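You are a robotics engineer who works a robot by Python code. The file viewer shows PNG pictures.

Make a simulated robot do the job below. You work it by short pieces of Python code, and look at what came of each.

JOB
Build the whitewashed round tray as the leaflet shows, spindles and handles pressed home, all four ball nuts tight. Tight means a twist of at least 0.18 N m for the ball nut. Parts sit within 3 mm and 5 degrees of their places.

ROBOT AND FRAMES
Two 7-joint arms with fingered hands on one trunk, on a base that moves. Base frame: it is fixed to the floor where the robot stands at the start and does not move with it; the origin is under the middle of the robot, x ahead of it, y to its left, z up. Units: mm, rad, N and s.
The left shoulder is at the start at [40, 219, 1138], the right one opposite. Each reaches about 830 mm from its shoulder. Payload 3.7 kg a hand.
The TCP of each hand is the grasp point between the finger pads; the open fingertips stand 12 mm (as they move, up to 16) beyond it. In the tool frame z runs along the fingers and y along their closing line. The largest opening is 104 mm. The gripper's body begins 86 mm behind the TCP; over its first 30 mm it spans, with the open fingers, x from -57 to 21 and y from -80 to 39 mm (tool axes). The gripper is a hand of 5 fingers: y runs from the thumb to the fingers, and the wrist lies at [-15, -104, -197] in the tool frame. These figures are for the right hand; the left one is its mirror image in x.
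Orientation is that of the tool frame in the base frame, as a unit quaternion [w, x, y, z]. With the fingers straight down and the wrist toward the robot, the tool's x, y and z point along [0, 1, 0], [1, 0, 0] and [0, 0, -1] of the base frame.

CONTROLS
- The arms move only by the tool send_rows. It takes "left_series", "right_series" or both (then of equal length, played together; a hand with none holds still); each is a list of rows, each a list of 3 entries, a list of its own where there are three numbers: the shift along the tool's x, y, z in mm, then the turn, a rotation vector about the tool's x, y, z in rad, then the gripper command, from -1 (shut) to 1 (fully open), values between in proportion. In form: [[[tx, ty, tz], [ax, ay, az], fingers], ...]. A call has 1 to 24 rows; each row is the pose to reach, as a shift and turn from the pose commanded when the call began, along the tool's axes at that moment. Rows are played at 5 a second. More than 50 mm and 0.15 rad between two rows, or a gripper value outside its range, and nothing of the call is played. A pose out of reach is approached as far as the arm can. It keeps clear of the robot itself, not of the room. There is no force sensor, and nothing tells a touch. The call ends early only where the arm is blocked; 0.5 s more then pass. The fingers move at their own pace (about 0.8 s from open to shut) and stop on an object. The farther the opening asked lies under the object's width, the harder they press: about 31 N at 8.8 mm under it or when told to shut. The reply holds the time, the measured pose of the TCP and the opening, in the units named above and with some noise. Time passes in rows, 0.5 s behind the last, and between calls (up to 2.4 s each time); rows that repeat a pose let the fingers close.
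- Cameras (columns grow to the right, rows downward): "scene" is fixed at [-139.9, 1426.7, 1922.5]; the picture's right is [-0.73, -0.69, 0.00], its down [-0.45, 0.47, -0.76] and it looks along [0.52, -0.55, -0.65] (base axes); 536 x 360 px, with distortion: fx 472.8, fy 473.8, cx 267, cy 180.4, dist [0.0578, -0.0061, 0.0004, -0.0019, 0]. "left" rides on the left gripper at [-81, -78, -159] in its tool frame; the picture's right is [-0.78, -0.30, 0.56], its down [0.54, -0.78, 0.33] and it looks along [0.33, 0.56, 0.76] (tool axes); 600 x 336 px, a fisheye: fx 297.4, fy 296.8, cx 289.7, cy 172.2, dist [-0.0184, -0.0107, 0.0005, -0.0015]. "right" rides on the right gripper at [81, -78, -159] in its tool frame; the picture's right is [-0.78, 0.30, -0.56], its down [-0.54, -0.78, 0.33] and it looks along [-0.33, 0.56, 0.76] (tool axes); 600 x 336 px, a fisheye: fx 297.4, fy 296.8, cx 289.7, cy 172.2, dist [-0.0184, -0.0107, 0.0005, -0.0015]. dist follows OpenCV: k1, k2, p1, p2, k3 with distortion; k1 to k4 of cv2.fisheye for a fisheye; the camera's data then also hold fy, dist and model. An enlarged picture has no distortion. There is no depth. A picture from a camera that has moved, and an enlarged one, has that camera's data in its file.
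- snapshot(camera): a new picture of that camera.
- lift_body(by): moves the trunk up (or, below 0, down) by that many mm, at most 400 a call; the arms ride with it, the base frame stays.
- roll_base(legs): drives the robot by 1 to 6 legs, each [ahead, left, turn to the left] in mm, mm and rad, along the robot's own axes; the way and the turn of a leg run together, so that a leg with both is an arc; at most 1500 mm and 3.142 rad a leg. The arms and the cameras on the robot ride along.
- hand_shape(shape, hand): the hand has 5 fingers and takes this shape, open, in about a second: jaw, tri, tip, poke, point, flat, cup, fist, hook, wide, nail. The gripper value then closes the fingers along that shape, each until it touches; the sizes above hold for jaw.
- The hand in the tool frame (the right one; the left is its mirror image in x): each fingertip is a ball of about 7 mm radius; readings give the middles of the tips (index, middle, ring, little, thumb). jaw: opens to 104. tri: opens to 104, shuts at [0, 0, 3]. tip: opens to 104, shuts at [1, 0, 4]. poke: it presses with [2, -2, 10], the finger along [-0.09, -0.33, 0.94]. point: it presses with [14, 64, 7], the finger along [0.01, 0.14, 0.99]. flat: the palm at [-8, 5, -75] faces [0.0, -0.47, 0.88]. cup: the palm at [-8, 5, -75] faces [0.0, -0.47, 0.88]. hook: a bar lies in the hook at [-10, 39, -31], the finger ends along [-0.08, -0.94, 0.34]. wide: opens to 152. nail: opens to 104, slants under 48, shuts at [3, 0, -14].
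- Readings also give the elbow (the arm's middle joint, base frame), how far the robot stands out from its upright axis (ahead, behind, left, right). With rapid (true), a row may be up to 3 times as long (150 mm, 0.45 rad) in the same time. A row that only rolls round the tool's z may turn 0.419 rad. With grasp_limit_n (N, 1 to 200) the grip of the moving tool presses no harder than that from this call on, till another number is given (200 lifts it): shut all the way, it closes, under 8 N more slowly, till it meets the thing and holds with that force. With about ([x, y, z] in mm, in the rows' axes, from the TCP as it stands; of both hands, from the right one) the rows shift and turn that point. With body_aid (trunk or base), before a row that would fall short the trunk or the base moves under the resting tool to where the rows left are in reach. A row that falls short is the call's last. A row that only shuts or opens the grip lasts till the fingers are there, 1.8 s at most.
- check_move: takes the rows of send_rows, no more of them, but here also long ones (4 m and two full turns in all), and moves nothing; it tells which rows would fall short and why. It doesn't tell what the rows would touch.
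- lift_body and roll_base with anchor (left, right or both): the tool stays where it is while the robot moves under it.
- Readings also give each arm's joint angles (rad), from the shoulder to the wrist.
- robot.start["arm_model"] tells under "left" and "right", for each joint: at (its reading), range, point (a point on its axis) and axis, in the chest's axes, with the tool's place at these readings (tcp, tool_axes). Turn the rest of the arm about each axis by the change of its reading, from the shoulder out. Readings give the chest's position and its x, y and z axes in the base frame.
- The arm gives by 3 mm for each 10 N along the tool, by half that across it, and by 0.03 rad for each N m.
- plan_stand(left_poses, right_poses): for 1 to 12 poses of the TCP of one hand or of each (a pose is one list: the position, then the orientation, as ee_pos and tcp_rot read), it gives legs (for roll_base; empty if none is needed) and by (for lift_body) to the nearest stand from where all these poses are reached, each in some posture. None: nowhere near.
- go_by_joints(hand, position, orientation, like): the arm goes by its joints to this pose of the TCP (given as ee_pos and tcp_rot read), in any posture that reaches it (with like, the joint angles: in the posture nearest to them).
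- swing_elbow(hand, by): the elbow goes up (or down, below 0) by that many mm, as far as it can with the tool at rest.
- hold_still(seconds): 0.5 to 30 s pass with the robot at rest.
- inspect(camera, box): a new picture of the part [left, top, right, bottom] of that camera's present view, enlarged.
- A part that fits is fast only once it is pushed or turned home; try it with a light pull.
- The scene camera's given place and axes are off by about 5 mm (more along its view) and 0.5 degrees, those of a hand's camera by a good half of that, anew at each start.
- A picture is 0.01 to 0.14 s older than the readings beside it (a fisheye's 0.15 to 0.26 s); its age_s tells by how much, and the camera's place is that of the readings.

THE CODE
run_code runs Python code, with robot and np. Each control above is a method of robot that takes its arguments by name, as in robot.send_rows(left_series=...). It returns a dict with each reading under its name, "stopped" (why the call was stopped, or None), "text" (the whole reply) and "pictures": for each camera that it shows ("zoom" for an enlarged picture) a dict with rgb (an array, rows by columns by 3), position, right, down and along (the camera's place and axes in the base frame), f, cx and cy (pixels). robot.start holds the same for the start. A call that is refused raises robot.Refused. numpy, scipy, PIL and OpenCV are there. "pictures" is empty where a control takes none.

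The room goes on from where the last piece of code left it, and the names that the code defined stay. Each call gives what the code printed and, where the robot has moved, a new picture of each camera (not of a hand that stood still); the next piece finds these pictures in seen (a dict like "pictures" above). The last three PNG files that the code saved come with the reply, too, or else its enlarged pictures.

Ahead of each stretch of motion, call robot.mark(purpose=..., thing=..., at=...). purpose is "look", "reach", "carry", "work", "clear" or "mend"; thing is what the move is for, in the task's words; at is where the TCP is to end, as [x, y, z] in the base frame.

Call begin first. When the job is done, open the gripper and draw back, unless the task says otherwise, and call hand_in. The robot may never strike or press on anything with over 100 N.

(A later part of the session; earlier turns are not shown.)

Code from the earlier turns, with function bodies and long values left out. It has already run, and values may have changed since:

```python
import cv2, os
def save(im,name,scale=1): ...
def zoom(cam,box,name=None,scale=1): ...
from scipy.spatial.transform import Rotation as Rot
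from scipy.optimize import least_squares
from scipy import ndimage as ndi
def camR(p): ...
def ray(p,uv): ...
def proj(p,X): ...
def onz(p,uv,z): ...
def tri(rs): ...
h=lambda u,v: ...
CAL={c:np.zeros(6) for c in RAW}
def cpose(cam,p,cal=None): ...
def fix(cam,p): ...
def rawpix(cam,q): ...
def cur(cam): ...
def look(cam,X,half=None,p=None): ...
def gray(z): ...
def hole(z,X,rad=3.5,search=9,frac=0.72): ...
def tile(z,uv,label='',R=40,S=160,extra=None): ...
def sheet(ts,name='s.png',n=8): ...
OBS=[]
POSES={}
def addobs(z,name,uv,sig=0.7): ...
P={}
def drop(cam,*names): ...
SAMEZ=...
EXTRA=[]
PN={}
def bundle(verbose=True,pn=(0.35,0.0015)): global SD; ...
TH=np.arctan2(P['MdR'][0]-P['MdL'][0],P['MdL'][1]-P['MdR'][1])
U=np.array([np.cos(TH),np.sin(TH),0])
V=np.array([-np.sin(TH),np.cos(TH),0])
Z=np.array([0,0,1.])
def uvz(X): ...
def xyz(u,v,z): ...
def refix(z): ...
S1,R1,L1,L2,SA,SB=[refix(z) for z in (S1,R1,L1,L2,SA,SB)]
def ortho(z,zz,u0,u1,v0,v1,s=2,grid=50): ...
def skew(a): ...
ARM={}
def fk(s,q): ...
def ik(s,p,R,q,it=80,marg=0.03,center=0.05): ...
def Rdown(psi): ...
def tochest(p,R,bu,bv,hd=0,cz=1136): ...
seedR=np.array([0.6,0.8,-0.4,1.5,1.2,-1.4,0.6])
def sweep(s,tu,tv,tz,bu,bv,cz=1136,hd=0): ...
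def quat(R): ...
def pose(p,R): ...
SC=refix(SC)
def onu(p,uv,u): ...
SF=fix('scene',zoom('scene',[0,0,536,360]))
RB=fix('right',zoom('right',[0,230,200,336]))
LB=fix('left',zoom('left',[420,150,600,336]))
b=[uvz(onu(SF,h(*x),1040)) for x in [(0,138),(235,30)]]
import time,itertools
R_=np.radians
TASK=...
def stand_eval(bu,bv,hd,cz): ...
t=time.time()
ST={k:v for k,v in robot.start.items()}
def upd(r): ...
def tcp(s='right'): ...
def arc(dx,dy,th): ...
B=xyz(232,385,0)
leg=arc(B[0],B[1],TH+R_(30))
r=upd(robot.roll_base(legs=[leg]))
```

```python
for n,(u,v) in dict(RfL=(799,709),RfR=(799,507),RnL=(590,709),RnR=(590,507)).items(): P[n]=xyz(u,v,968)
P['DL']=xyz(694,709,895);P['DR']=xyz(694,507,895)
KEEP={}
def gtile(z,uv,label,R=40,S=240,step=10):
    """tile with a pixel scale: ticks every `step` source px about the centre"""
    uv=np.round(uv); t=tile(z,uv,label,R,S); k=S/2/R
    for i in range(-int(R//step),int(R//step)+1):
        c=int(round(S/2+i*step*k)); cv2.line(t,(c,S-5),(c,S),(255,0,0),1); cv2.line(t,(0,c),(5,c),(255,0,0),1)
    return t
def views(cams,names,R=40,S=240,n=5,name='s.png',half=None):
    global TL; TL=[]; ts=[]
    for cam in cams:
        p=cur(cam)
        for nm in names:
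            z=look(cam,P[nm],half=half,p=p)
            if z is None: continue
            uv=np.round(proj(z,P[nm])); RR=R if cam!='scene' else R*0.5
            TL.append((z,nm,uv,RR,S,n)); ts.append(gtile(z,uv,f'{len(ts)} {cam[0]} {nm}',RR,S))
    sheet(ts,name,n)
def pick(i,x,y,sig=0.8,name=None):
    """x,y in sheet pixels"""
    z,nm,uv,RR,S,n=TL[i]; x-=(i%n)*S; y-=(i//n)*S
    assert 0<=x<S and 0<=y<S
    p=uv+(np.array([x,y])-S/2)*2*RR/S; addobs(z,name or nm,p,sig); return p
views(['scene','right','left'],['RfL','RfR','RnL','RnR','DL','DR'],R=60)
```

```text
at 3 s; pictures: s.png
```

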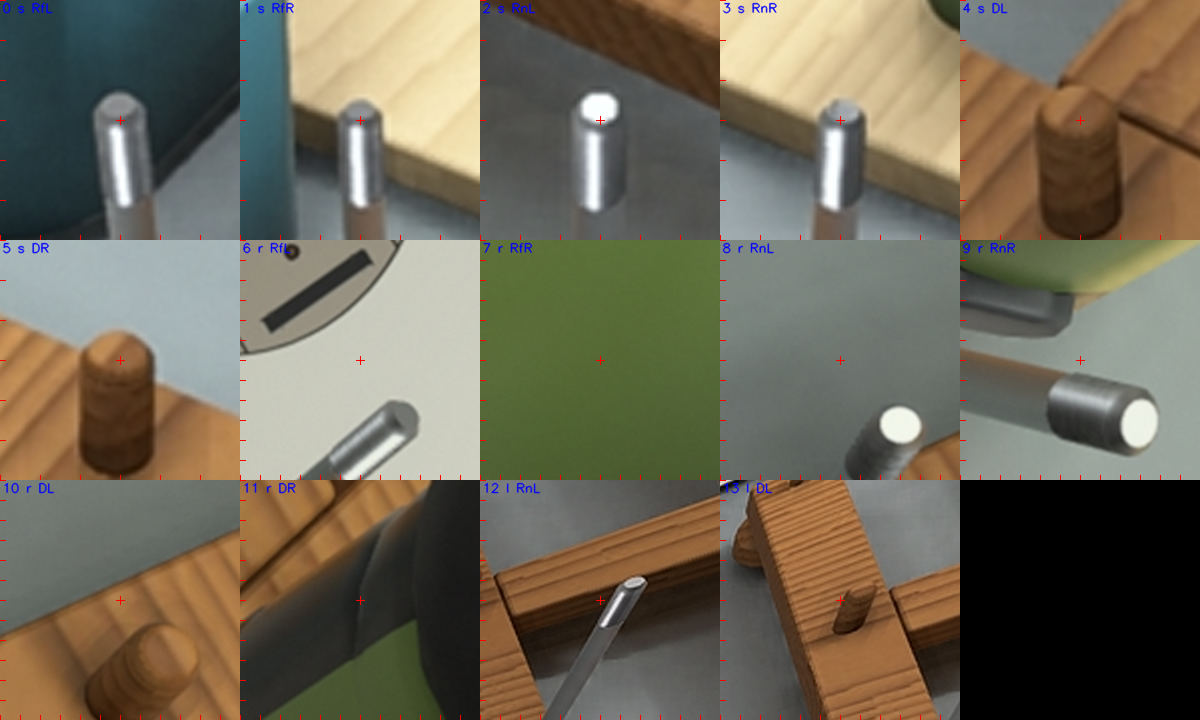

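```python
for i,x,y in [(0,119,106),(1,359.5,111.5),(2,599,106.5),(3,842,111),(6,403,416),(8,900,424),(9,1139,423),(12,635,583)]: pick(i,x,y)
SAMEZ.append(['RfL','RfR','RnL','RnR'])
def rect(D):
    a,b,c,d=[D[k] for k in('RfL','RfR','RnL','RnR')]; w=np.linalg.norm(D['F1']-D['F5'])
    return np.r_[(a-b-c+d)[:2]/0.1,(np.linalg.norm(a-b)-w)/0.1,((a-b)@(a-c))/200/0.1]
EXTRA[:]=[rect]
bundle()
for n in ['RfL','RfR','RnL','RnR','MdL','MdR']: print(n,uvz(P[n]),SD[n])
S1,R1,L1,L2,SA,SB=[refix(z) for z in (S1,R1,L1,L2,SA,SB)]
# small parts from the kept start pictures
S2=None
for n,a in dict(S1=(239,641),S2=(373,496),S3=(522,340),S4=(306,726),S5=(458,572),S6=(621,406)).items(): P[n]=onz(L1,h(*a),916)
for n,a in dict(B1=(603,1040),B2=(997,622),B3=(221,514),B4=(415,310)).items(): P[n]=onz(L1,h(*a),860)
views(['scene','right'],['S1','S2','S3','S4','S5','S6','B1','B2','B3','B4'],R=60)
```

```text
scene [ 2.17 -0.39 15.17] [-3.92 -0.95 -0.68] +- [2.57 2.3  4.65] [1.17 1.91 1.59]
left [-4.73 -2.55 -0.57] [ 3.38 -4.14  4.8 ] +- [1.91 1.59 2.26] [2.24 2.11 1.94]
right [-1.29  1.52  3.55] [ 0.57  0.11 -3.19] +- [1.69 1.89 2.46] [1.95 2.2  1.93]
rms 0.25 bad []
RfL [800.1  702.27 968.76] [3.06 2.38 2.76]
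RfR [799.84 501.14 968.76] [3.15 2.25 2.76]
RnL [591.91 702.52 968.77] [2.28 2.   2.76]
RnR [591.64 501.38 968.76] [2.35 1.92 2.76]
MdL [757.97  65.43 884.76] [3.08 2.24 2.7 ]
MdR [ 757.8  -135.7   884.77] [3.33 2.52 2.71]
at 3 s; pictures: s.png
```

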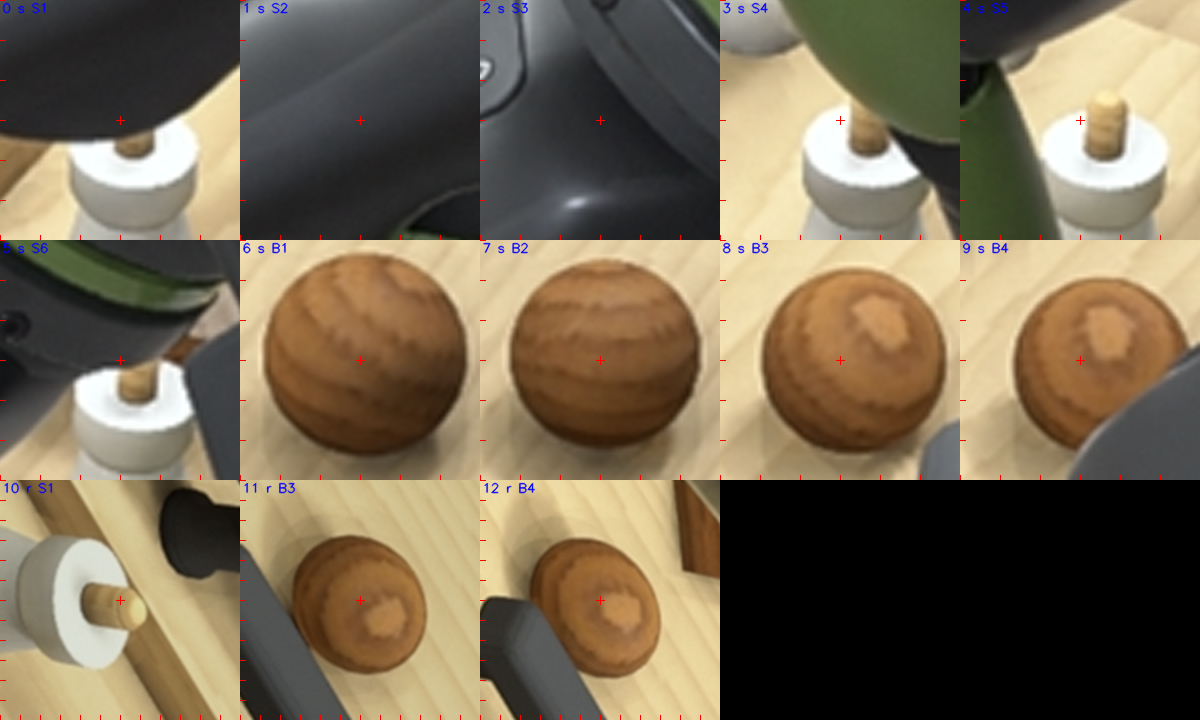

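```python
for s in ('left','right'):
    q=robot.start[s+'_tcp_rot']; R0=Rot.from_quat([q[1],q[2],q[3],q[0]]).as_matrix(); c=robot.start['pictures'][s]
    print(s,R0.T@(c['position']-np.array(robot.start[s+'_ee_pos'])),(R0.T@camR(c)).ravel()*100)
    p,R=tcp(s); c=seen[s]; print(s,R.T@(c['position']-p),(R.T@camR(c)).ravel()*100)
RW=fix('right',zoom('right',[280,270,420,336])); ts=[]
def autoholes(z,names,search=4,sig=0.7,add=True):
    ts=[]
    for n in names:
        q=(P[n]-z['position'])@z['along']
        uv=proj(z,P[n]); H,W=z['rgb'].shape[:2]
        if q<0 or not(12<uv[0]<W-12 and 12<uv[1]<H-12): continue
        uv=hole(z,P[n],rad=5 if n[:2]=='Md' else 3.5,search=search,frac=0.6 if n[0] in 'AG' else 0.72)
        if uv is None: continue
        if add: addobs(z,n,uv,sig)
        ts.append(tile(z,uv,z['cam'][0]+n,R=max(10,7*z['f']/q),S=100))
    return ts
HN=[n for n in P if n[0] in 'MFNAG']
ts=autoholes(RW,HN); save(RW['rgb'],'a.png'); sheet(ts,n=12)
```

```text
left [ -80.95  -80.7  -158.87] [-77.55  53.51  33.51 -29.58 -77.68  55.6   55.78  33.21  76.06]
left [ -81.11  -76.57 -159.39] [-77.74  53.4   33.25 -29.68 -77.74  55.45  55.46  33.24  76.29]
right [  82.77  -77.13 -159.41] [-77.63 -53.45 -33.41  29.54 -77.67  55.64 -55.69  33.33  76.08]
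right [  81.66  -77.14 -159.64] [-77.66 -53.41 -33.41  29.55 -77.71  55.57 -55.64  33.28  76.13]
at 3 s; pictures: a.png
```

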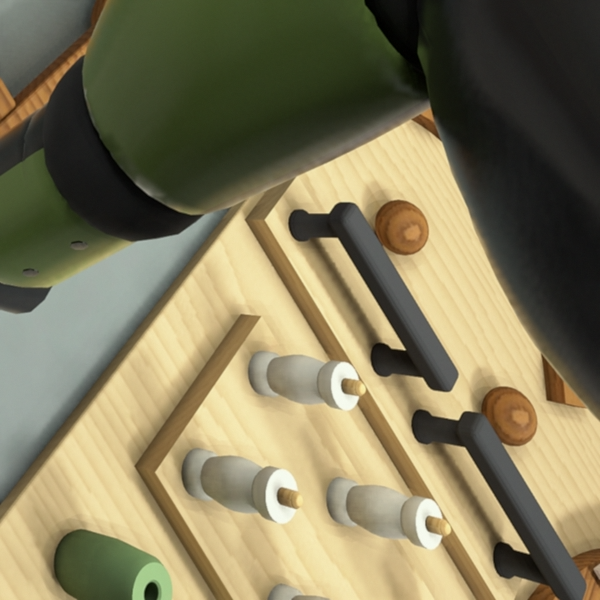

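```python
a,b=robot.start['pictures']['left'],robot.start['pictures']['right']
print(camR(b).T@(a['position']-b['position']), Rot.from_matrix(camR(b).T@camR(a)).as_rotvec()*1000)
a,b=seen['left'],seen['right']
print(camR(b).T@(a['position']-b['position']), Rot.from_matrix(camR(b).T@camR(a)).as_rotvec()*1000)
for s in ('left','right'): print(s,seen[s]['position'],r['pictures'][s]['position'] if s in r['pictures'] else None,robot.snapshot(camera=s)['pictures'][s]['position'])
print(r['pictures'].keys())
print(robot.check_move(right_series=[[[0,0,10],[0,0,0],1]]))
save(np.zeros((8,8,3)),'s.png')
```

```text
[-228.28 -103.97 -100.66] [   0.98 -722.78 1156.79]
[-227.66 -107.96 -101.28] [  -2.75 -721.16 1158.58]
left [ 134.1  901.1 1256.5] None [ 134.1  901.1 1256.5]
right [ 342.6  727.7 1270.8] None [ 342.6  727.7 1270.8]
dict_keys([])
{'stopped': None, 'text': 'every row is in reach\nright fingertips at the last pose, as now bent (base frame): [[495.0, 760.0, 1099.0], [507.0, 748.0, 1098.0], [518.0, 735.0, 1102.0], [527.0, 723.0, 1121.0], [411.0, 677.0, 1100.0]]', 'every row is in reach': '', 'right fingertips at the last pose, as now bent (base frame)': [[495.0, 760.0, 1099.0], [507.0, 748.0, 1098.0], [518.0, 735.0, 1102.0], [527.0, 723.0, 1121.0], [411.0, 677.0, 1100.0]], 'pictures': {}}
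at 3 s; pictures: scene, s.png
```

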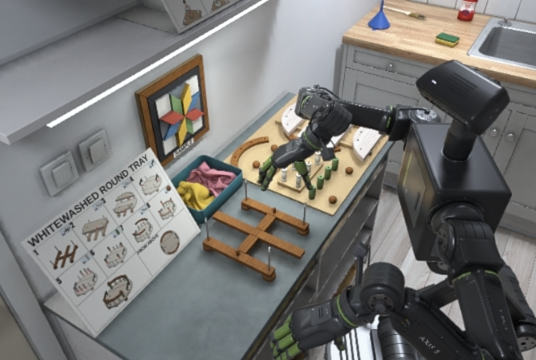

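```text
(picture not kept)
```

```python
CMD={}
MOUNT={'right':np.array([81.,-78,-159]),'left':np.array([-81.,-78,-159])}
MR={}
for s in ('left','right'):
    q=robot.start[s+'_tcp_rot']; R0=Rot.from_quat([q[1],q[2],q[3],q[0]]).as_matrix()
    MR[s]=Rot.from_matrix([R0.T@camR(robot.start['pictures'][s]),tcp(s)[1].T@camR(seen[s])]).mean().as_matrix()
    p,R=tcp(s); p2=seen[s]['position']-R@MOUNT[s]
    yaw=np.arctan2(R[1,1],R[0,1])-TH
    CMD[s]=((p+p2)/2,Rdown(yaw)); print(s,uvz(CMD[s][0]),np.degrees(yaw))
GRIP={'left':1.,'right':1.}
LOG=[]
def rows_for(s,wps,grip=None,vmax=42.,wmax=0.135,ease=True,blend=0.):
    """wps: list of (p,R[,grip]); smooth path through them from the commanded pose"""
    p0,R0=CMD[s]; g0=GRIP[s]; Ps=[p0];Rs=[R0];Gs=[g0]
    for w in wps:
        Ps.append(np.asarray(w[0],float));Rs.append(w[1] if w[1] is not None else Rs[-1]);Gs.append(w[2] if len(w)>2 and w[2] is not None else (Gs[-1] if grip is None else grip))
    L=[0.]
    for i in range(1,len(Ps)): L.append(L[-1]+max(np.linalg.norm(Ps[i]-Ps[i-1])/vmax,np.linalg.norm(Rot.from_matrix(Rs[i-1].T@Rs[i]).as_rotvec())/wmax,1e-3))
    out=[]
    for i in range(1,len(Ps)):
        n=max(1,int(np.ceil(L[i]-L[i-1]-1e-6))); rv=Rot.from_matrix(Rs[i-1].T@Rs[i]).as_rotvec()
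        for k in range(1,n+1):
            t=k/n; out.append((Ps[i-1]+(Ps[i]-Ps[i-1])*t,Rs[i-1]@Rot.from_rotvec(rv*t).as_matrix(),Gs[i-1]+(Gs[i]-Gs[i-1])*t))
    return out
def rel(s,poses):
    p0,R0=CMD[s]
    return [[[float(x) for x in R0.T@(p-p0)],[float(x) for x in Rot.from_matrix(R0.T@R).as_rotvec()],float(np.clip(g,-1,1))] for p,R,g in poses]
def report(s,r):
    p,R=tcp(s); pc,Rc=CMD[s]; d=uvz(p-pc); dr=uvz(Rot.from_matrix(R@Rc.T).as_rotvec())*1000; d2=None
    if s in r['pictures']:
        c=r['pictures'][s]; R2=camR(c)@MR[s].T; d2=uvz(c['position']-R2@MOUNT[s]-pc)
    LOG.append((s,ST['clock'],pc.copy(),Rc.copy(),p,R,d2))
    print(f"t={ST['clock']} {s} cmd",uvz(pc).round(1),'psi %.1f'%np.degrees(np.arctan2(Rc[:,1]@V,Rc[:,1]@U)),'err',d.round(1),None if d2 is None else d2.round(1),'rot',dr.round(0),'open',ST[s+'_opening'],'STOP '+str(r['stopped']) if r['stopped'] else '')
def play(s,poses,quiet=False,**kw):
    r=None
    while poses:
        n=len(poses); k=n if n<=24 else int(np.ceil(n/np.ceil(n/24))); ch,poses=poses[:k],poses[k:]
        r=upd(robot.send_rows(**{s+'_series':rel(s,ch)},**kw)); CMD[s]=(ch[-1][0].copy(),ch[-1][1].copy()); GRIP[s]=ch[-1][2]
        bad=r['stopped'] or np.linalg.norm(tcp(s)[0]-CMD[s][0])>15 or 'short' in r['text']
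        if not quiet or bad: report(s,r)
        if bad: print(r['text']); raise RuntimeError('move fell short')
    return r
def go(wps,s='right',grip=None,vmax=42.,wmax=0.135,**kw): return play(s,rows_for(s,wps,grip,vmax,wmax),**kw)
def chk(wps,s='right',**kw):
    po=rows_for(s,wps,**kw)
    if len(po)>24: po=[po[int(round(i))] for i in np.linspace(0,len(po)-1,24)]
    t=robot.check_move(**{s+'_series':rel(s,po)})['text']; print(t.split('\nright fingertips')[0].split('\nleft fingertips')[0])
def spline(s,pts,Rend=None,g=None,vmax=42.,wmax=0.135,rot=(0,1),rv=None,gspan=(0,1),r=45.,slow_end=True,slow_start=False):
    """flowing path through corner points (corners rounded with radius r); the turn is spread over the part `rot` of the way"""
    p0,R0=CMD[s]; Q=[p0]+[np.asarray(p,float) for p in pts]; D=[Q[0]]
    for i in range(1,len(Q)-1):
        a,b=Q[i]-Q[i-1],Q[i+1]-Q[i]; la,lb=np.linalg.norm(a),np.linalg.norm(b); rr=min(r,la*(0.5 if i>1 else 0.7),lb*(0.5 if i<len(Q)-2 else 0.7))
        A,C=Q[i]-a/la*rr,Q[i]+b/lb*rr
        D+= [ (1-t)**2*A+2*t*(1-t)*Q[i]+t*t*C for t in np.linspace(0,1,9)]
    D=np.array(D+[Q[-1]]); S=np.r_[0,np.cumsum(np.linalg.norm(np.diff(D,axis=0),axis=1))]; T=max(S[-1],1e-6)
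    if rv is None: rv=np.zeros(3) if Rend is None else Rot.from_matrix(Rend@R0.T).as_rotvec()
    ang=np.linalg.norm(rv); f=np.linspace(0,1,600); fr=np.clip((f-rot[0])/(rot[1]-rot[0]),0,1)
    v=np.full(600,vmax)
    if slow_end: v=np.minimum(v,np.sqrt(8**2+2*14*(1-f)*T))
    if slow_start: v=np.minimum(v,np.sqrt(6**2+2*8*f*T))
    dt=np.maximum(np.diff(f)*T/v[1:],np.diff(fr)*ang/wmax); tt=np.r_[0,np.cumsum(dt)]; n=max(1,int(np.ceil(tt[-1]))); out=[]
    g0=GRIP[s]; g=g0 if g is None else g
    for k in range(1,n+1):
        x=np.interp(k/n*tt[-1],tt,f); p=np.array([np.interp(x*T,S,D[:,j]) for j in range(3)]); y=np.clip((x-rot[0])/(rot[1]-rot[0]),0,1)
        out.append((p,Rot.from_rotvec(rv*y).as_matrix()@R0,g0+(g-g0)*np.clip((x-gspan[0])/(gspan[1]-gspan[0]),0,1)))
    return out
def chkp(s,po):
    n=len(po)
    if n>24: po=[po[int(round(i))] for i in np.linspace(0,n-1,24)]
    t=robot.check_move(**{s+'_series':rel(s,po)})['text']; print(n,'rows:',t.split('\nright fingertips')[0].split('\nleft fingertips')[0]); return t.startswith('every row')
r=upd(robot.hand_shape(shape='wide',hand='right')); report('right',r); print(ST['right_fingertips'])
po=spline('right',[xyz(700,200,1060),xyz(758,-35,1010),xyz(758,-35,960)],Rdown(0)); chkp('right',po)
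```

```text
left [ 344.03  962.42 1097.1 ] 29.767635076993766
right [ 593.42  608.97 1111.62] 29.919048308868376
t=4.3 right cmd [ 593.4  609.  1111.6] psi 29.9 err [-0.  -0.5 -0.3] None rot [-3. -0.  0.] open 151.0 
[[6.2, 81.5, -13.6], [-11.5, 81.7, -12.0], [-28.6, 81.6, -14.7], [-44.1, 72.5, -32.4], [0.2, -83.3, -14.4]]
19 rows: every row is in reach
at 4 s; pictures: scene, right
```

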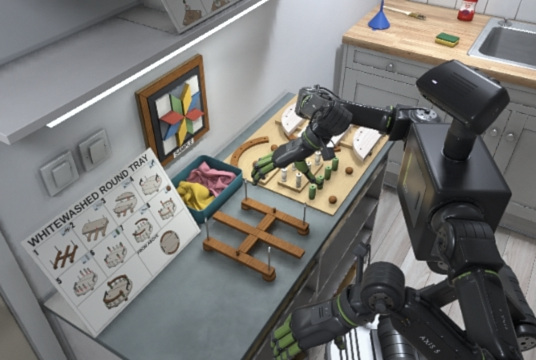

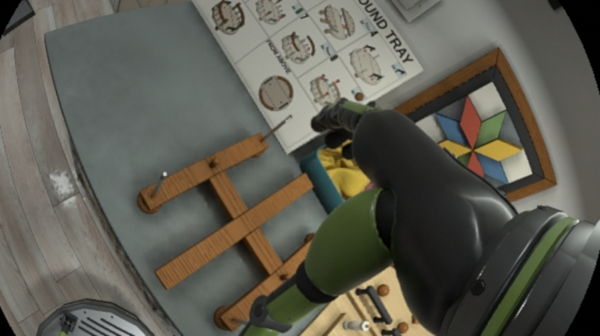

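```python
robot.mark(purpose='reach',thing='middle plank',at=[float(x) for x in xyz(758,-31,865)])
po=spline('right',[xyz(758,-31,1030),xyz(758,-31,935)],Rdown(0),r=80)
r=play('right',po); print(ST['right_joint angles'],ST['right_elbow'])
```

```text
t=8.6 right cmd [758. -31. 935.] psi -0.0 err [-1.2 -3.3  1.6] None rot [-1.  2.  2.] open 151.5 
[1.887, 2.203, -1.696, 1.936, 1.276, -1.136, 0.272] [383.2, -20.5, 1082.8]
at 9 s; pictures: scene, right
```

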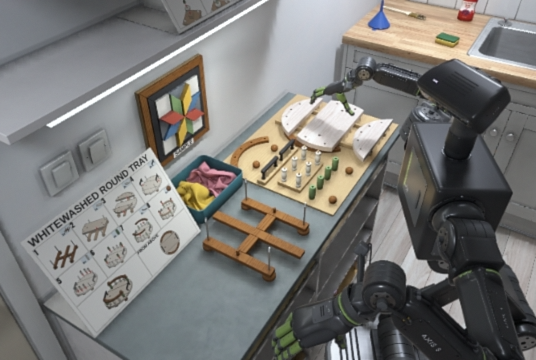

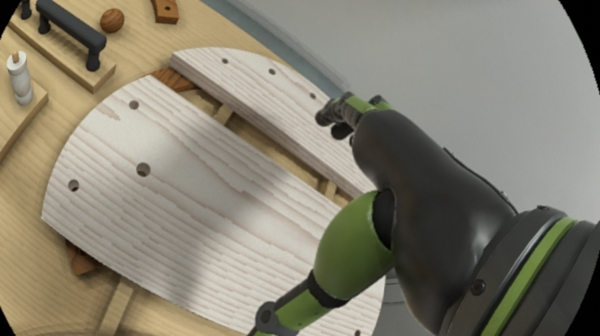

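```python
TPR={}
def note_pose(s='right'):
    c=robot.snapshot(camera=s)['pictures'][s]; o,R=np.array(c['position'],float),camR(c); pid=(s,tuple(np.round(o,1))); POSES[pid]=(o,R)
    p,Rt=tcp(s); TPR[pid]=np.r_[R.T@(p+Rt@MOUNT[s]-o),Rot.from_matrix(R.T@Rt@MR[s]).as_rotvec()]; return pid
for s in ('left','right'):
    c=robot.start['pictures'][s]; o,R=np.array(c['position'],float),camR(c); q=robot.start[s+'_tcp_rot']; Rt=Rot.from_quat([q[1],q[2],q[3],q[0]]).as_matrix()
    TPR[(s,tuple(np.round(o,1)))]=np.r_[R.T@(np.array(robot.start[s+'_ee_pos'])+Rt@MOUNT[s]-o),Rot.from_matrix(R.T@Rt@MR[s]).as_rotvec()]
def bundle(verbose=True,pn=(1.3,0.002)):
    names=sorted({b[2] for b in OBS}); ni={n:i for i,n in enumerate(names)}
    used={b[1] for b in OBS}; pids=[p for p in POSES if p[0]!='scene' and p in used]; pi={p:i for i,p in enumerate(pids)}
    cams=['scene','left','right']; nP=len(pids)
    x0=np.concatenate([CAL[c] for c in cams]+[PN.get(p,np.zeros(6)) for p in pids]+[P[n] for n in names])
    ci=np.array([cams.index(b[0]) for b in OBS]); pp=np.array([pi.get(b[1],nP) for b in OBS]); nn=np.array([ni[b[2]] for b in OBS])
    O=np.array([POSES[b[1]][0] for b in OBS]); RR=np.array([POSES[b[1]][1] for b in OBS]); xy=np.array([b[3:5] for b in OBS]); sg=np.array([b[5] for b in OBS])
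    cs=np.array([[4,4,10,.007,.007,.007]]+[[2.5,2.5,4,.004,.004,.004]]*2); ps=np.array([pn[0]]*3+[pn[1]]*3)
    mu=np.array([TPR[p]/2 if p in TPR else np.zeros(6) for p in pids]); w=np.array([1.35 if p in TPR else 1 for p in pids])[:,None]
    P0=np.array([P[n] for n in names])
    def res(x):
        c=x[:18].reshape(3,6); d=np.vstack([x[18:18+6*nP].reshape(-1,6),np.zeros(6)]); X=x[18+6*nP:].reshape(-1,3)
        e=c[ci]+d[pp]
        q=np.einsum('nji,nj->ni',RR,X[nn]-O)-e[:,:3]; q=Rot.from_rotvec(-e[:,3:]).apply(q)
        r=[((q[:,:2]/q[:,2:]-xy)/sg[:,None]).ravel(),(c/cs).ravel(),((d[:-1]-mu)*w/ps).ravel(),((X-P0)/200).ravel()]
        for g in SAMEZ:
            zz=np.array([X[ni[n],2] for n in g if n in ni])
            if len(zz)>1: r.append((zz-zz.mean())/0.1)
        D={n:X[i] for n,i in ni.items()}
        for f in EXTRA: r.append(np.atleast_1d(f(D)))
        return np.concatenate(r)
    s=least_squares(res,x0,loss='soft_l1',f_scale=2.5,x_scale='jac'); x=s.x
    for i,c in enumerate(cams): CAL[c]=x[6*i:6*i+6].copy()
    for p,i in pi.items(): PN[p]=x[18+6*i:24+6*i].copy()
    X=x[18+6*nP:].reshape(-1,3)
    for n,i in ni.items(): P[n]=X[i].copy()
    r=res(x)[:2*len(OBS)].reshape(-1,2); e=np.linalg.norm(r,axis=1)
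    C=np.linalg.pinv(s.jac.T@s.jac); sd=np.sqrt(np.diag(C))
    global SD; SD={n:sd[18+6*nP+3*i:21+6*nP+3*i] for n,i in ni.items()}
    if verbose:
        for i,c in enumerate(cams): print(c,CAL[c][:3],CAL[c][3:]*1000,'+-',sd[6*i:6*i+3],sd[6*i+3:6*i+6]*1000)
        print('rms',np.sqrt((e**2).mean()).round(2),'bad',[(OBS[i][0],pi.get(OBS[i][1]),OBS[i][2],float(e[i].round(1))) for i in np.nonzero(e>3)[0]])
def fix(cam,p):
    o,R=np.array(p['position'],float),camR(p); pid=(cam,tuple(np.round(o,1)))
    e=CAL[cam]+(PN[pid] if pid in PN else TPR[pid]/2 if pid in TPR else 0)
    q=dict(p); q['nom']=(o,R); q['cam']=cam; Rn=R@Rot.from_rotvec(e[3:]).as_matrix()
    q['position']=o+R@e[:3];q['right'],q['down'],q['along']=Rn[:,0],Rn[:,1],Rn[:,2]; return q
def vtcp(s='right'):
    """the tool's pose as the adjusted camera gives it"""
    c=robot.snapshot(camera=s)['pictures'][s]; o,R=np.array(c['position'],float),camR(c); pid=(s,tuple(np.round(o,1))); e=PN.get(pid,TPR.get(pid,np.zeros(6))/2)
    Rt=R@Rot.from_rotvec(e[3:]).as_matrix()@MR[s].T; return o+R@e[:3]-Rt@MOUNT[s],Rt
def holes(cam,names,search=6,sig=0.8,add=True):
    p=cur(cam); ts=[]
    for n in names:
        z=look(cam,P[n],p=p)
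        if z is not None: ts+=autoholes(z,[n],search,sig,add)
    return ts
note_pose()
ts=holes('right',['MdL','MhLf','MhLn','MhRn','F1','F2','F3','A5'])+holes('scene',['N1','N2','N3','N4','N5'],search=4)
sheet(ts,n=13); bundle()
for n in ['MdL','MdR','MhLf','MhLn','RfL','RnR']: print(n,uvz(P[n]),SD[n])
p,R=vtcp(); print(uvz(p),uvz(Rot.from_matrix(R@CMD['right'][1].T).as_rotvec())*1000)
```

```text
scene [ 2.06  0.69 15.21] [-3.11 -0.69 -0.52] +- [2.66 2.33 4.32] [1.06 1.73 1.52]
left [-3.68 -1.59 -1.12] [ 4.33 -4.55  4.72] +- [1.98 1.61 2.31] [2.08 1.99 1.97]
right [-0.88  1.36  3.35] [ 0.71  0.64 -4.33] +- [1.77 1.85 2.63] [1.76 1.94 1.88]
rms 0.76 bad [('right', 4, 'MhLn', 5.1)]
MdL [758.08  63.9  884.24] [2.5  2.06 2.71]
MdR [ 758.08 -137.56  884.25] [2.71 2.3  2.71]
MhLf [798.32 100.91 884.21] [2.56 2.08 2.71]
MhLn [718.5  101.91 884.31] [2.4  1.99 2.7 ]
RfL [800.17 701.93 968.39] [2.76 2.25 2.94]
RnR [591.67 500.76 968.38] [2.15 2.01 2.94]
[757.17 -33.56 936.37] [-1.69  1.16  3.32]
at 9 s; pictures: s.png
```

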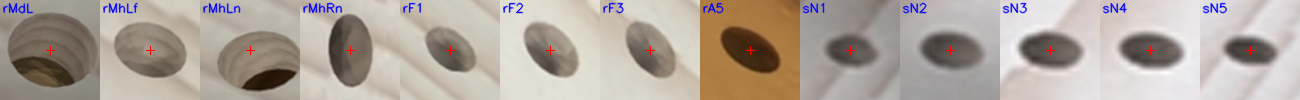

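```python
from scipy.signal import fftconvolve
def patch(z,X,half,s=10,ax=None):
    a,b=(U,V) if ax is None else ax
    t=np.arange(-half*s,half*s+1)/s; Bm,Am=np.meshgrid(-t,-t); W=np.asarray(X)+Am[...,None]*a+Bm[...,None]*b; uv=proj(z,W)
    return cv2.remap(np.ascontiguousarray(z['rgb']),uv[...,0].astype(np.float32),uv[...,1].astype(np.float32),cv2.INTER_CUBIC,borderMode=cv2.BORDER_REPLICATE)
def rim(z,X,r0,search=4,sign=1,dr=0.5,ax=None):
    """fit a circle (dark inside for sign=1) in the level plane through X; gives centre (3D), radius, quality, tile"""
    s=10; half=int(np.ceil(r0+search+2)); im=patch(z,X,half,s,ax); g=np.log(ndi.gaussian_filter(im.astype(float).mean(2),1.5)+8)
    gy,gx=np.gradient(g); m=np.hypot(gx,gy); sc=np.minimum(m,np.percentile(m,93))/(m+1e-9); gx,gy=gx*sc,gy*sc
    best=None; n=g.shape[0]; c0=n//2; yy,xx=np.mgrid[:n,:n]
    for r in np.arange(r0-dr,r0+dr+.01,0.125):
        k=int(r*s+5); y,x=np.mgrid[-k:k+1,-k:k+1]; d=np.hypot(x,y)+1e-9; w=np.exp(-(d-r*s)**2/2/1.2**2); w/=w.sum()
        A=sign*(fftconvolve(gx,(w*x/d)[::-1,::-1],'same')+fftconvolve(gy,(w*y/d)[::-1,::-1],'same')); A[np.hypot(xx-c0,yy-c0)>search*s]=-9
        i=np.unravel_index(A.argmax(),A.shape)
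        if best is None or A[i]>best[0]: best=(A[i],i,r)
    cy,cx=best[1]; r=best[2]*s; th=np.linspace(0,2*np.pi,72,endpoint=False); rr=np.arange(-5,5.01,0.25)
    xs=cx+np.outer(np.cos(th),r+rr); ys=cy+np.outer(np.sin(th),r+rr); pr=ndi.map_coordinates(g,[ys,xs],order=3,mode='nearest'); dp=sign*np.gradient(pr,axis=1)
    j=dp.argmax(1); st=dp.max(1); ex,ey=xs[np.arange(72),j],ys[np.arange(72),j]; ok=(j>0)&(j<len(rr)-1)&(st>0)
    if ok.sum()<20: return None
    f=least_squares(lambda c:np.hypot(ex[ok]-c[0],ey[ok]-c[1])-c[2],[cx,cy,r],loss='cauchy',f_scale=0.8); c=f.x; q=(np.abs(f.fun)<1.6).sum()/72
    a,b=(U,V) if ax is None else ax
    Xc=np.asarray(X)-(c[1]-c0)/s*a-(c[0]-c0)/s*b
    t=im.copy()
    for a_ in th[::4]: cv2.circle(t,(int(round(c[0]+c[2]*np.cos(a_))),int(round(c[1]+c[2]*np.sin(a_)))),1,(255,0,0),-1)
    return Xc,c[2]/s,q,cv2.resize(t,(100,100),interpolation=cv2.INTER_AREA)
def RAD(n): return 5.4 if n[:2]=='Md' else 4.2 if n[:2]=='Mh' else (3.6 if n[1] in '15' else 4.2) if n[0] in 'FN' else 3.6
def lab(t,s): cv2.putText(t,s,(2,10),0,0.36,(0,0,255),1,cv2.LINE_AA); return t
def holes(cam,names,search=4,sig=0.08,add=True,qmin=0.6,pts=None):
    p=cur(cam); ts=[]; pts=pts or P; global FOUND; FOUND={}
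    for n in names:
        z=look(cam,pts[n],p=p)
        if z is None: continue
        f=rim(z,pts[n],RAD(n),search)
        if f is None: continue
        Xc,r,q,t=f; ts.append(lab(t,f'{cam[0]}{n} {r:.1f} {q:.1f}'))
        if q>=qmin:
            FOUND[n]=(z,proj(z,Xc),Xc,r)
            if add: addobs(z,n,proj(z,Xc),max(0.4,sig*z['f']/((Xc-z['position'])@z['along'])))
    return ts
ts=holes('right',['MdL','MhLf','MhLn','MhRn','F1','F2','F3','A5'])+holes('scene',['N1','N2','N3','N4','N5','MdL','MhLf','MhLn','G1','G2','G3','G4','A2','A3','A4','A5','F1','F2'],search=3)
sheet(ts,n=13); bundle()
for n in ['MdL','MdR','MhLf','MhLn','RfL','RnR']: print(n,uvz(P[n]),SD[n])
p,R=vtcp(); print(uvz(p),uvz(Rot.from_matrix(R@CMD['right'][1].T).as_rotvec())*1000)
```

```text
scene [ 0.92 -0.09 15.82] [-3.74 -0.07 -0.59] +- [2.58 2.23 4.2 ] [0.91 1.66 1.39]
left [-3.13 -1.9  -1.18] [ 3.58 -5.08  4.75] +- [1.93 1.6  2.32] [2.   1.92 1.94]
right [-0.67  1.51  4.09] [ 0.2  -0.35 -3.93] +- [1.75 1.84 2.63] [1.63 1.79 1.82]
rms 0.29 bad []
MdL [758.47  63.65 883.52] [2.5  2.03 2.69]
MdR [ 758.14 -137.79  883.53] [2.71 2.28 2.69]
MhLf [798.55 100.92 883.53] [2.56 2.06 2.69]
MhLn [718.55 101.08 883.54] [2.4  1.96 2.69]
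RfL [800.68 701.64 967.83] [2.72 2.22 2.93]
RnR [592.18 500.48 967.82] [2.14 1.98 2.92]
[756.96 -33.1  936.48] [-1.85  2.13  2.18]
at 9 s; pictures: s.png
```

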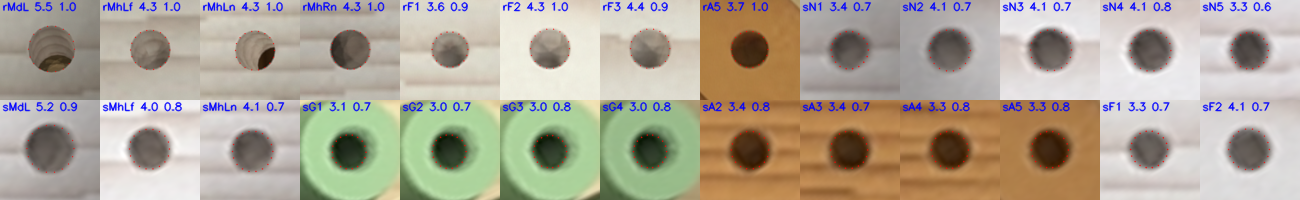

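```python
def tips(s='right',pr=None):
    p,R=pr or vtcp(s); return np.array(ST[s+'_fingertips'])@R.T+p
def draw_sphere(im,z,X,r,col=(255,0,0),k=1):
    d=X-z['position']; D=np.linalg.norm(d); d/=D; a=np.cross(d,Z); a/=np.linalg.norm(a); b=np.cross(d,a)
    for t in np.linspace(0,2*np.pi,36,endpoint=False):
        uv=proj(z,X+r*(np.cos(t)*a+np.sin(t)*b)); cv2.circle(im,(int(round((uv[0]+.5)*k-.5)),int(round((uv[1]+.5)*k-.5))),1,col,-1)
T=tips(); ims=[]
for cam,i in (('right',0),('right',4),('scene',0),('scene',4)):
    z=look(cam,T[i])
    if z is None: z=fix(cam,zoom(cam,[200,286,300,336]))
    k=1 if cam=='right' else 3; im=cv2.resize(z['rgb'],None,fx=k,fy=k,interpolation=cv2.INTER_CUBIC); im=(255*(im/255.)**0.65).astype(np.uint8)
    for X in T: draw_sphere(im,z,X,7,k=k)
    c=(proj(z,T[i])*k); ims.append(cv2.getRectSubPix(im,(400,400),(float(c[0]),float(c[1]))))
save(np.hstack(ims),'a.png'); print([uvz(t) for t in T])
```

```text
[array([839.87, -26.09, 950.69]), array([840.01, -43.9 , 949.23]), array([839.45, -59.99, 952.56]), array([833.03, -78.17, 972.31]), array([673.19, -33.75, 951.86])]
at 9 s; pictures: a.png
```

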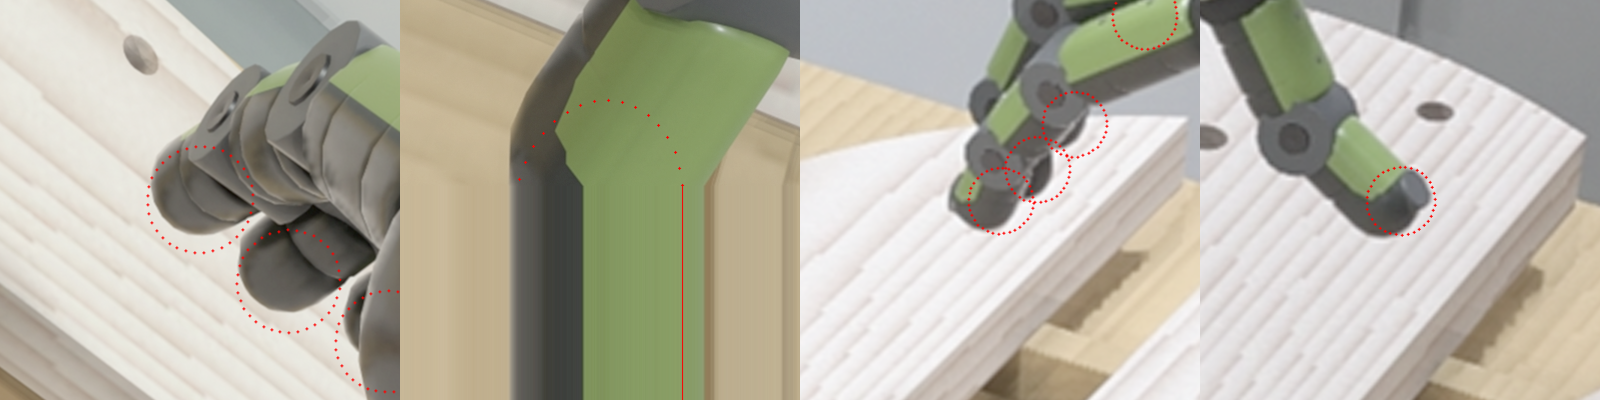

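```python
TIPOBS=[]
def addtip(z,tool_pt,uv,sig=0.7,s='right'):
    hp=note_pose(s); o,R=z['nom']; pid=(z['cam'],tuple(np.round(o,1))); POSES[pid]=(o,R)
    TIPOBS.append((z['cam'],pid,hp,np.array(tool_pt,float),np.array([(uv[0]-z['cx'])/z['f'],(uv[1]-z['cy'])/z['f']]),sig))
def bundle(verbose=True,pn=(1.3,0.002)):
    names=sorted({b[2] for b in OBS}); ni={n:i for i,n in enumerate(names)}
    used={b[1] for b in OBS}|{t[2] for t in TIPOBS}; pids=[p for p in POSES if p[0]!='scene' and p in used]; pi={p:i for i,p in enumerate(pids)}
    cams=['scene','left','right']; nP=len(pids)
    x0=np.concatenate([CAL[c] for c in cams]+[PN.get(p,np.zeros(6)) for p in pids]+[P[n] for n in names])
    ci=np.array([cams.index(b[0]) for b in OBS]); pp=np.array([pi.get(b[1],nP) for b in OBS]); nn=np.array([ni[b[2]] for b in OBS])
    O=np.array([POSES[b[1]][0] for b in OBS]); RR=np.array([POSES[b[1]][1] for b in OBS]); xy=np.array([b[3:5] for b in OBS]); sg=np.array([b[5] for b in OBS])
    cs=np.array([[4,4,10,.007,.007,.007]]+[[2.5,2.5,4,.004,.004,.004]]*2); ps=np.array([pn[0]]*3+[pn[1]]*3)
    mu=np.array([TPR[p]/2 if p in TPR else np.zeros(6) for p in pids]); w=np.array([1.35 if p in TPR else 1 for p in pids])[:,None]
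    P0=np.array([P[n] for n in names])
    if TIPOBS:
        tci=np.array([cams.index(t[0]) for t in TIPOBS]); tpp=np.array([pi.get(t[1],nP) for t in TIPOBS]); thp=np.array([pi[t[2]] for t in TIPOBS])
        tO=np.array([POSES[t[1]][0] for t in TIPOBS]); tR=np.array([POSES[t[1]][1] for t in TIPOBS]); hO=np.array([POSES[t[2]][0] for t in TIPOBS]); hR=np.array([POSES[t[2]][1] for t in TIPOBS])
        tq=np.array([MR[t[2][0]].T@(t[3]-MOUNT[t[2][0]]) for t in TIPOBS]); txy=np.array([t[4] for t in TIPOBS]); tsg=np.array([t[5] for t in TIPOBS])
    def res(x):
        c=x[:18].reshape(3,6); d=np.vstack([x[18:18+6*nP].reshape(-1,6),np.zeros(6)]); X=x[18+6*nP:].reshape(-1,3)
        e=c[ci]+d[pp]
        q=np.einsum('nji,nj->ni',RR,X[nn]-O)-e[:,:3]; q=Rot.from_rotvec(-e[:,3:]).apply(q)
        r=[((q[:,:2]/q[:,2:]-xy)/sg[:,None]).ravel(),(c/cs).ravel(),((d[:-1]-mu)*w/ps).ravel(),((X-P0)/200).ravel()]
        for g in SAMEZ:
            zz=np.array([X[ni[n],2] for n in g if n in ni])
            if len(zz)>1: r.append((zz-zz.mean())/0.1)
        D={n:X[i] for n,i in ni.items()}
        for f in EXTRA: r.append(np.atleast_1d(f(D)))
        if TIPOBS:
            W=hO+np.einsum('nij,nj->ni',hR,d[thp,:3]+Rot.from_rotvec(d[thp,3:]).apply(tq)); e=c[tci]+d[tpp]
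            q=np.einsum('nji,nj->ni',tR,W-tO)-e[:,:3]; q=Rot.from_rotvec(-e[:,3:]).apply(q); r.append(((q[:,:2]-txy*q[:,2:])/tsg[:,None]).ravel())
        return np.concatenate(r)
    s=least_squares(res,x0,loss='soft_l1',f_scale=2.5,x_scale='jac'); x=s.x
    for i,c in enumerate(cams): CAL[c]=x[6*i:6*i+6].copy()
    for p,i in pi.items(): PN[p]=x[18+6*i:24+6*i].copy()
    X=x[18+6*nP:].reshape(-1,3)
    for n,i in ni.items(): P[n]=X[i].copy()
    ra=res(x); r=ra[:2*len(OBS)].reshape(-1,2); e=np.linalg.norm(r,axis=1)
    C=np.linalg.pinv(s.jac.T@s.jac); sd=np.sqrt(np.diag(C))
    global SD; SD={n:sd[18+6*nP+3*i:21+6*nP+3*i] for n,i in ni.items()}
    if verbose:
        for i,c in enumerate(cams): print(c,CAL[c][:3],CAL[c][3:]*1000,'+-',sd[6*i:6*i+3].round(1),(sd[6*i+3:6*i+6]*1000).round(1))
        print('rms',np.sqrt((e**2).mean()).round(2),'bad',[(OBS[i][0],pi.get(OBS[i][1]),OBS[i][2],float(e[i].round(1))) for i in np.nonzero(e>3)[0]], 'tips',ra[-2*len(TIPOBS):].round(1) if TIPOBS else '')
FT=np.array(ST['right_fingertips']); print(FT)
z=look('right',T[0]); c=proj(z,T[0]); addtip(z,FT[0],c+[2,-15],0.9); addtip(z,FT[1],c+[88,63],0.9)
z=look('scene',T[0]); addtip(z,FT[0],proj(z,T[0])+np.array([-13,-1])/3,1.0)
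z=look('scene',T[4]); addtip(z,FT[4],proj(z,T[4])+np.array([-15,4])/3,1.0)
bundle()
for n in ['MdL','MdR','RfL','RnR']: print(n,uvz(P[n]),SD[n])
p,R=vtcp(); print(uvz(p),uvz(Rot.from_matrix(R@CMD['right'][1].T).as_rotvec())*1000)
z=look('right',xyz(758,20,883),half=130); save(ortho(z,P['MdL'][2],660,860,-60,140,s=4,grid=20),'a.png')
```

```text
[[  6.8  82.9 -14.4]
 [-11.   83.  -12.9]
 [-27.1  82.4 -16.2]
 [-45.3  75.9 -35.9]
 [ -0.5 -83.8 -15.2]]
scene [ 2.15 -0.54 17.73] [-3.75  0.93  0.02] +- [2.3 1.7 3.7] [0.9 1.4 1.2]
left [-2.17 -1.17 -2.58] [ 4.03 -4.55  5.62] +- [1.3 1.2 1.4] [1.9 1.9 1.7]
right [-0.78  3.63  2.61] [-0.64 -0.11 -3.3 ] +- [0.7 0.6 1.2] [1.5 1.7 1.6]
rms 0.29 bad [] tips [-0.4 -0.1 -0.2  0.5 -0.1  0.2  0.4 -0.8]
MdL [755.61  63.01 884.37] [1.32 0.99 1.29]
MdR [ 755.06 -138.13  884.38] [1.46 1.21 1.29]
RfL [798.51 699.85 968.45] [1.89 1.24 1.76]
RnR [590.15 499.21 968.45] [1.36 1.13 1.75]
[756.77 -33.06 936.64] [-1.94  1.94  2.06]
at 9 s; pictures: a.png
```

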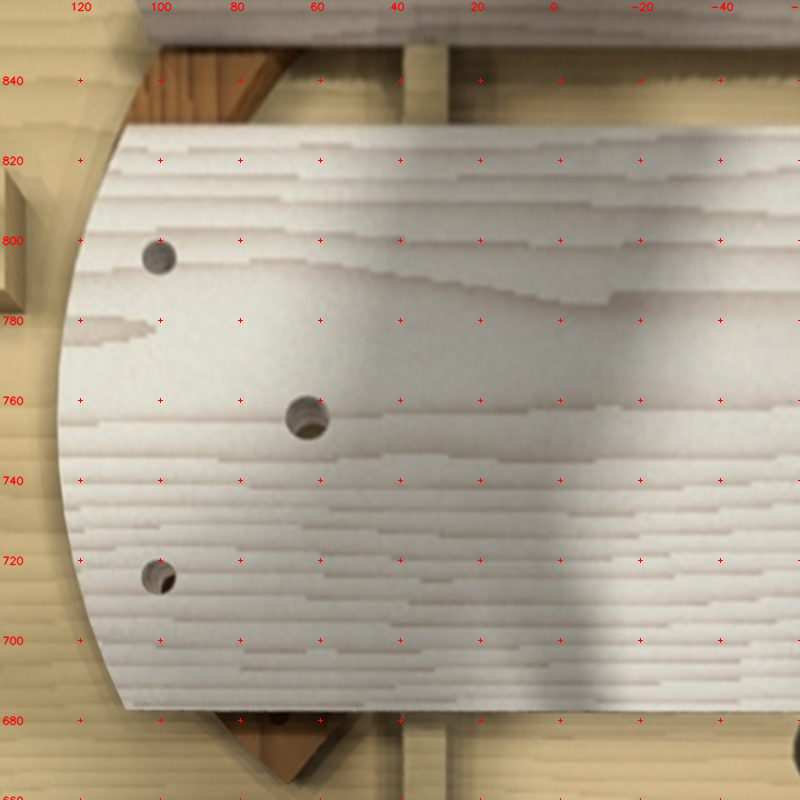

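```python
p,R=vtcp(); z=look('scene',p+[0,0,40],half=130)
def vplane(z,X,a,b,ha,hb,s=4,grid=10):
    ta=np.arange(-ha*s,ha*s+1)/s; tb=np.arange(hb*s,-hb*s-1,-1)/s; A,Bm=np.meshgrid(ta,tb); W=np.asarray(X)+A[...,None]*a+Bm[...,None]*b; uv=proj(z,W)
    im=cv2.remap(np.ascontiguousarray(z['rgb']),uv[...,0].astype(np.float32),uv[...,1].astype(np.float32),cv2.INTER_CUBIC)
    if grid:
        for i in range(-(ha//grid),ha//grid+1):
            for j in range(-(hb//grid),hb//grid+1): cv2.circle(im,(int((ha+i*grid)*s),int((hb-j*grid)*s)),2 if i==j==0 else 1,(255,0,0),-1)
    return im
z=look('scene',p+[0,0,40]); save(z['rgb'],'b.png',2)
save(vplane(z,p+40*Z+3*V,-U,Z,110,60,s=5),'a.png')
```

```text
at 9 s; pictures: b.png, a.png
```

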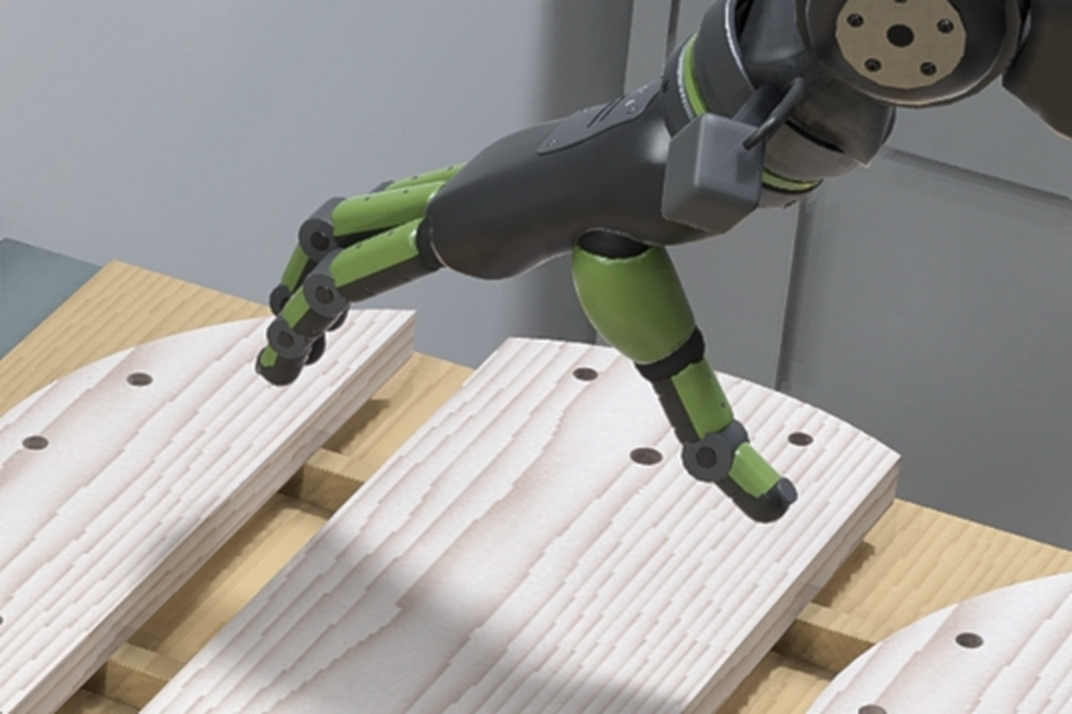

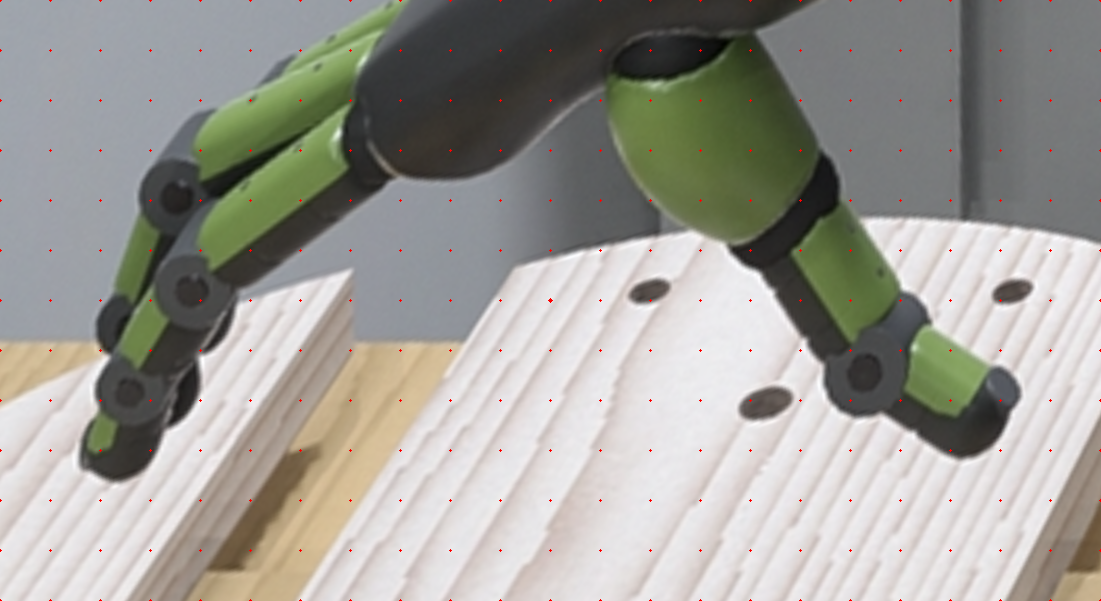

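```python
ZT=fix('right',zoom('right',[130,270,400,336])); save((255*(ZT['rgb']/255.)**0.7),'a.png',1.5)
ZS=look('scene',p+[0,0,20]-60*U); im=cv2.resize(ZS['rgb'],None,fx=4,fy=4,interpolation=cv2.INTER_CUBIC); c=proj(ZS,p+[0,0,25]-70*U)*4
x0,y0=int(c[0])-300,int(c[1])-300; print(x0,y0); save((255*(im[y0:y0+600,x0:x0+600]/255.)**0.7),'b.png')
print(proj(ZT,tips()[4])*1.5)
```

```text
827 407
[439.51 589.44]
at 9 s; pictures: a.png, b.png
```

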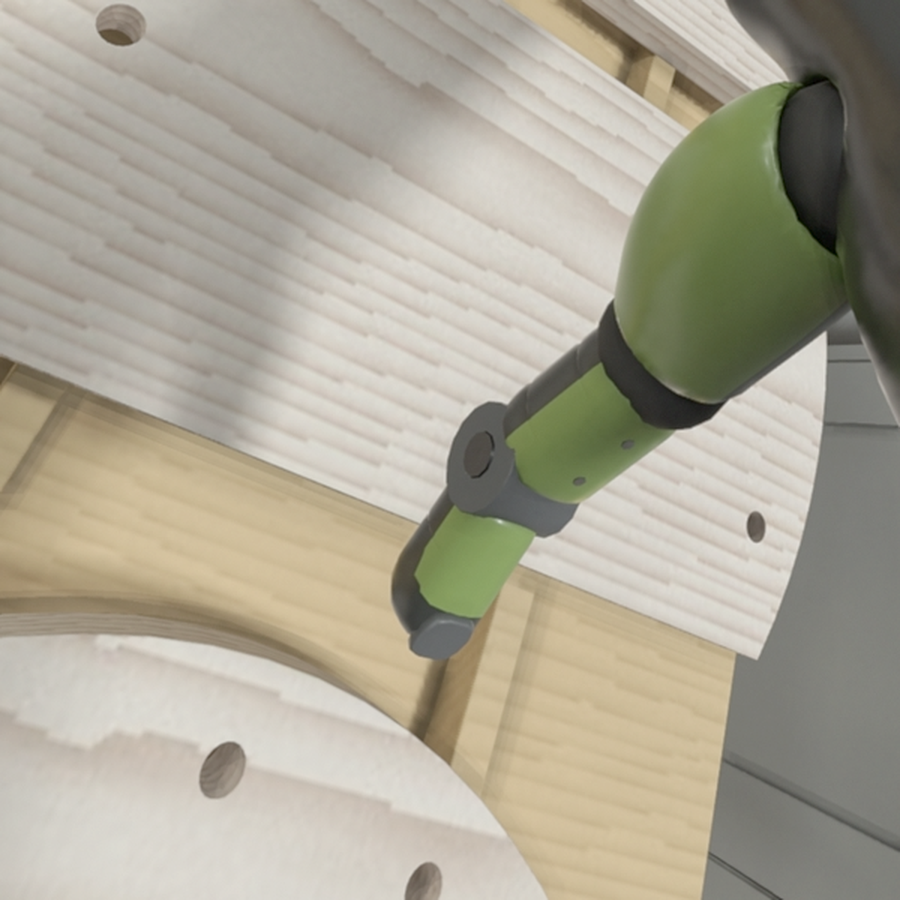

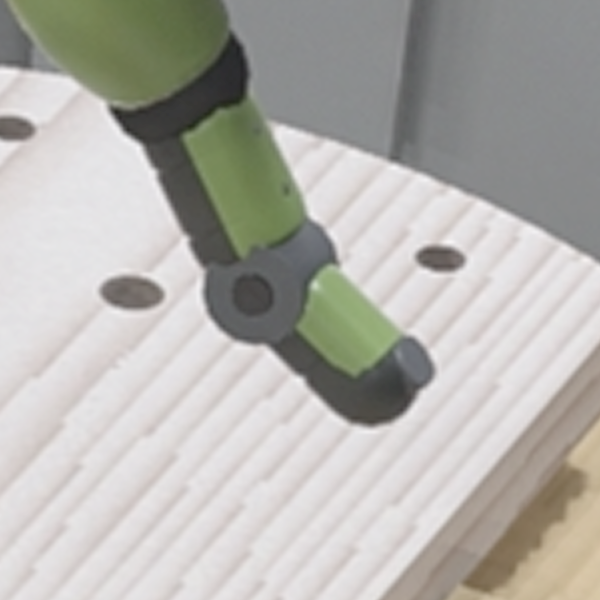

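```python
def plane(z,a,b):
    n=np.cross(ray(z,a)[1],ray(z,b)[1]); return n/np.linalg.norm(n)
zs=lambda x,y:((x+827+.5)/4-.5,(y+407+.5)/4-.5); zr=lambda x,y:((x+.5)/1.5-.5,(y+.5)/1.5-.5)
d=np.cross(plane(ZT,zr(490,512),zr(440,592)),plane(ZS,zs(300,312),zs(372,375))); print(R.T@d/np.linalg.norm(d))
for a,b in [((479,454),(252,292)),((441,638),(413,360)),((579,481),(287,190))]:
    X,e=tri([ray(ZT,zr(*a)),ray(ZS,zs(*b))]); print(R.T@(X-p),e)
```

```text
[ 0.06 -0.89  0.45]
[  8.24 -64.77 -29.29] [0.0, 0.0]
[ -0.35 -89.27 -20.33] [0.1, 0.1]
[ -3.48 -63.99 -41.23] [0.0, 0.0]
at 9 s; pictures: none, as the robot has not moved
```

```python
note_pose('left'); pl,Rl=vtcp('left'); TLp=tips('left'); print(ST['left_fingertips'])
za=look('left',TLp[4]+[0,0,15]); zb=look('left',TLp[0]+[0,0,15])
ims=[]
for z,X,x0 in ((za,TLp[4],-8.2),(zb,TLp[0],-13)):
    Xc=pl+Rl@np.array([x0,(Rl.T@(X-pl))[1].round(-1),-20]); print(Rl.T@(Xc-pl))
    im=vplane(z,Xc,Rl[:,1],-Rl[:,2],40,40,s=6); ims.append((255*(im/255.)**0.7).astype(np.uint8))
save(np.hstack(ims),'a.png')
```

```text
[[-5.5, 57.4, 2.4], [11.8, 59.0, 3.6], [27.5, 59.5, -0.1], [42.9, 57.2, -19.4], [-0.2, -58.6, 2.2]]
[ -8.2 -60.  -20. ]
[-13.  60. -20.]
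at 9 s; pictures: a.png
```

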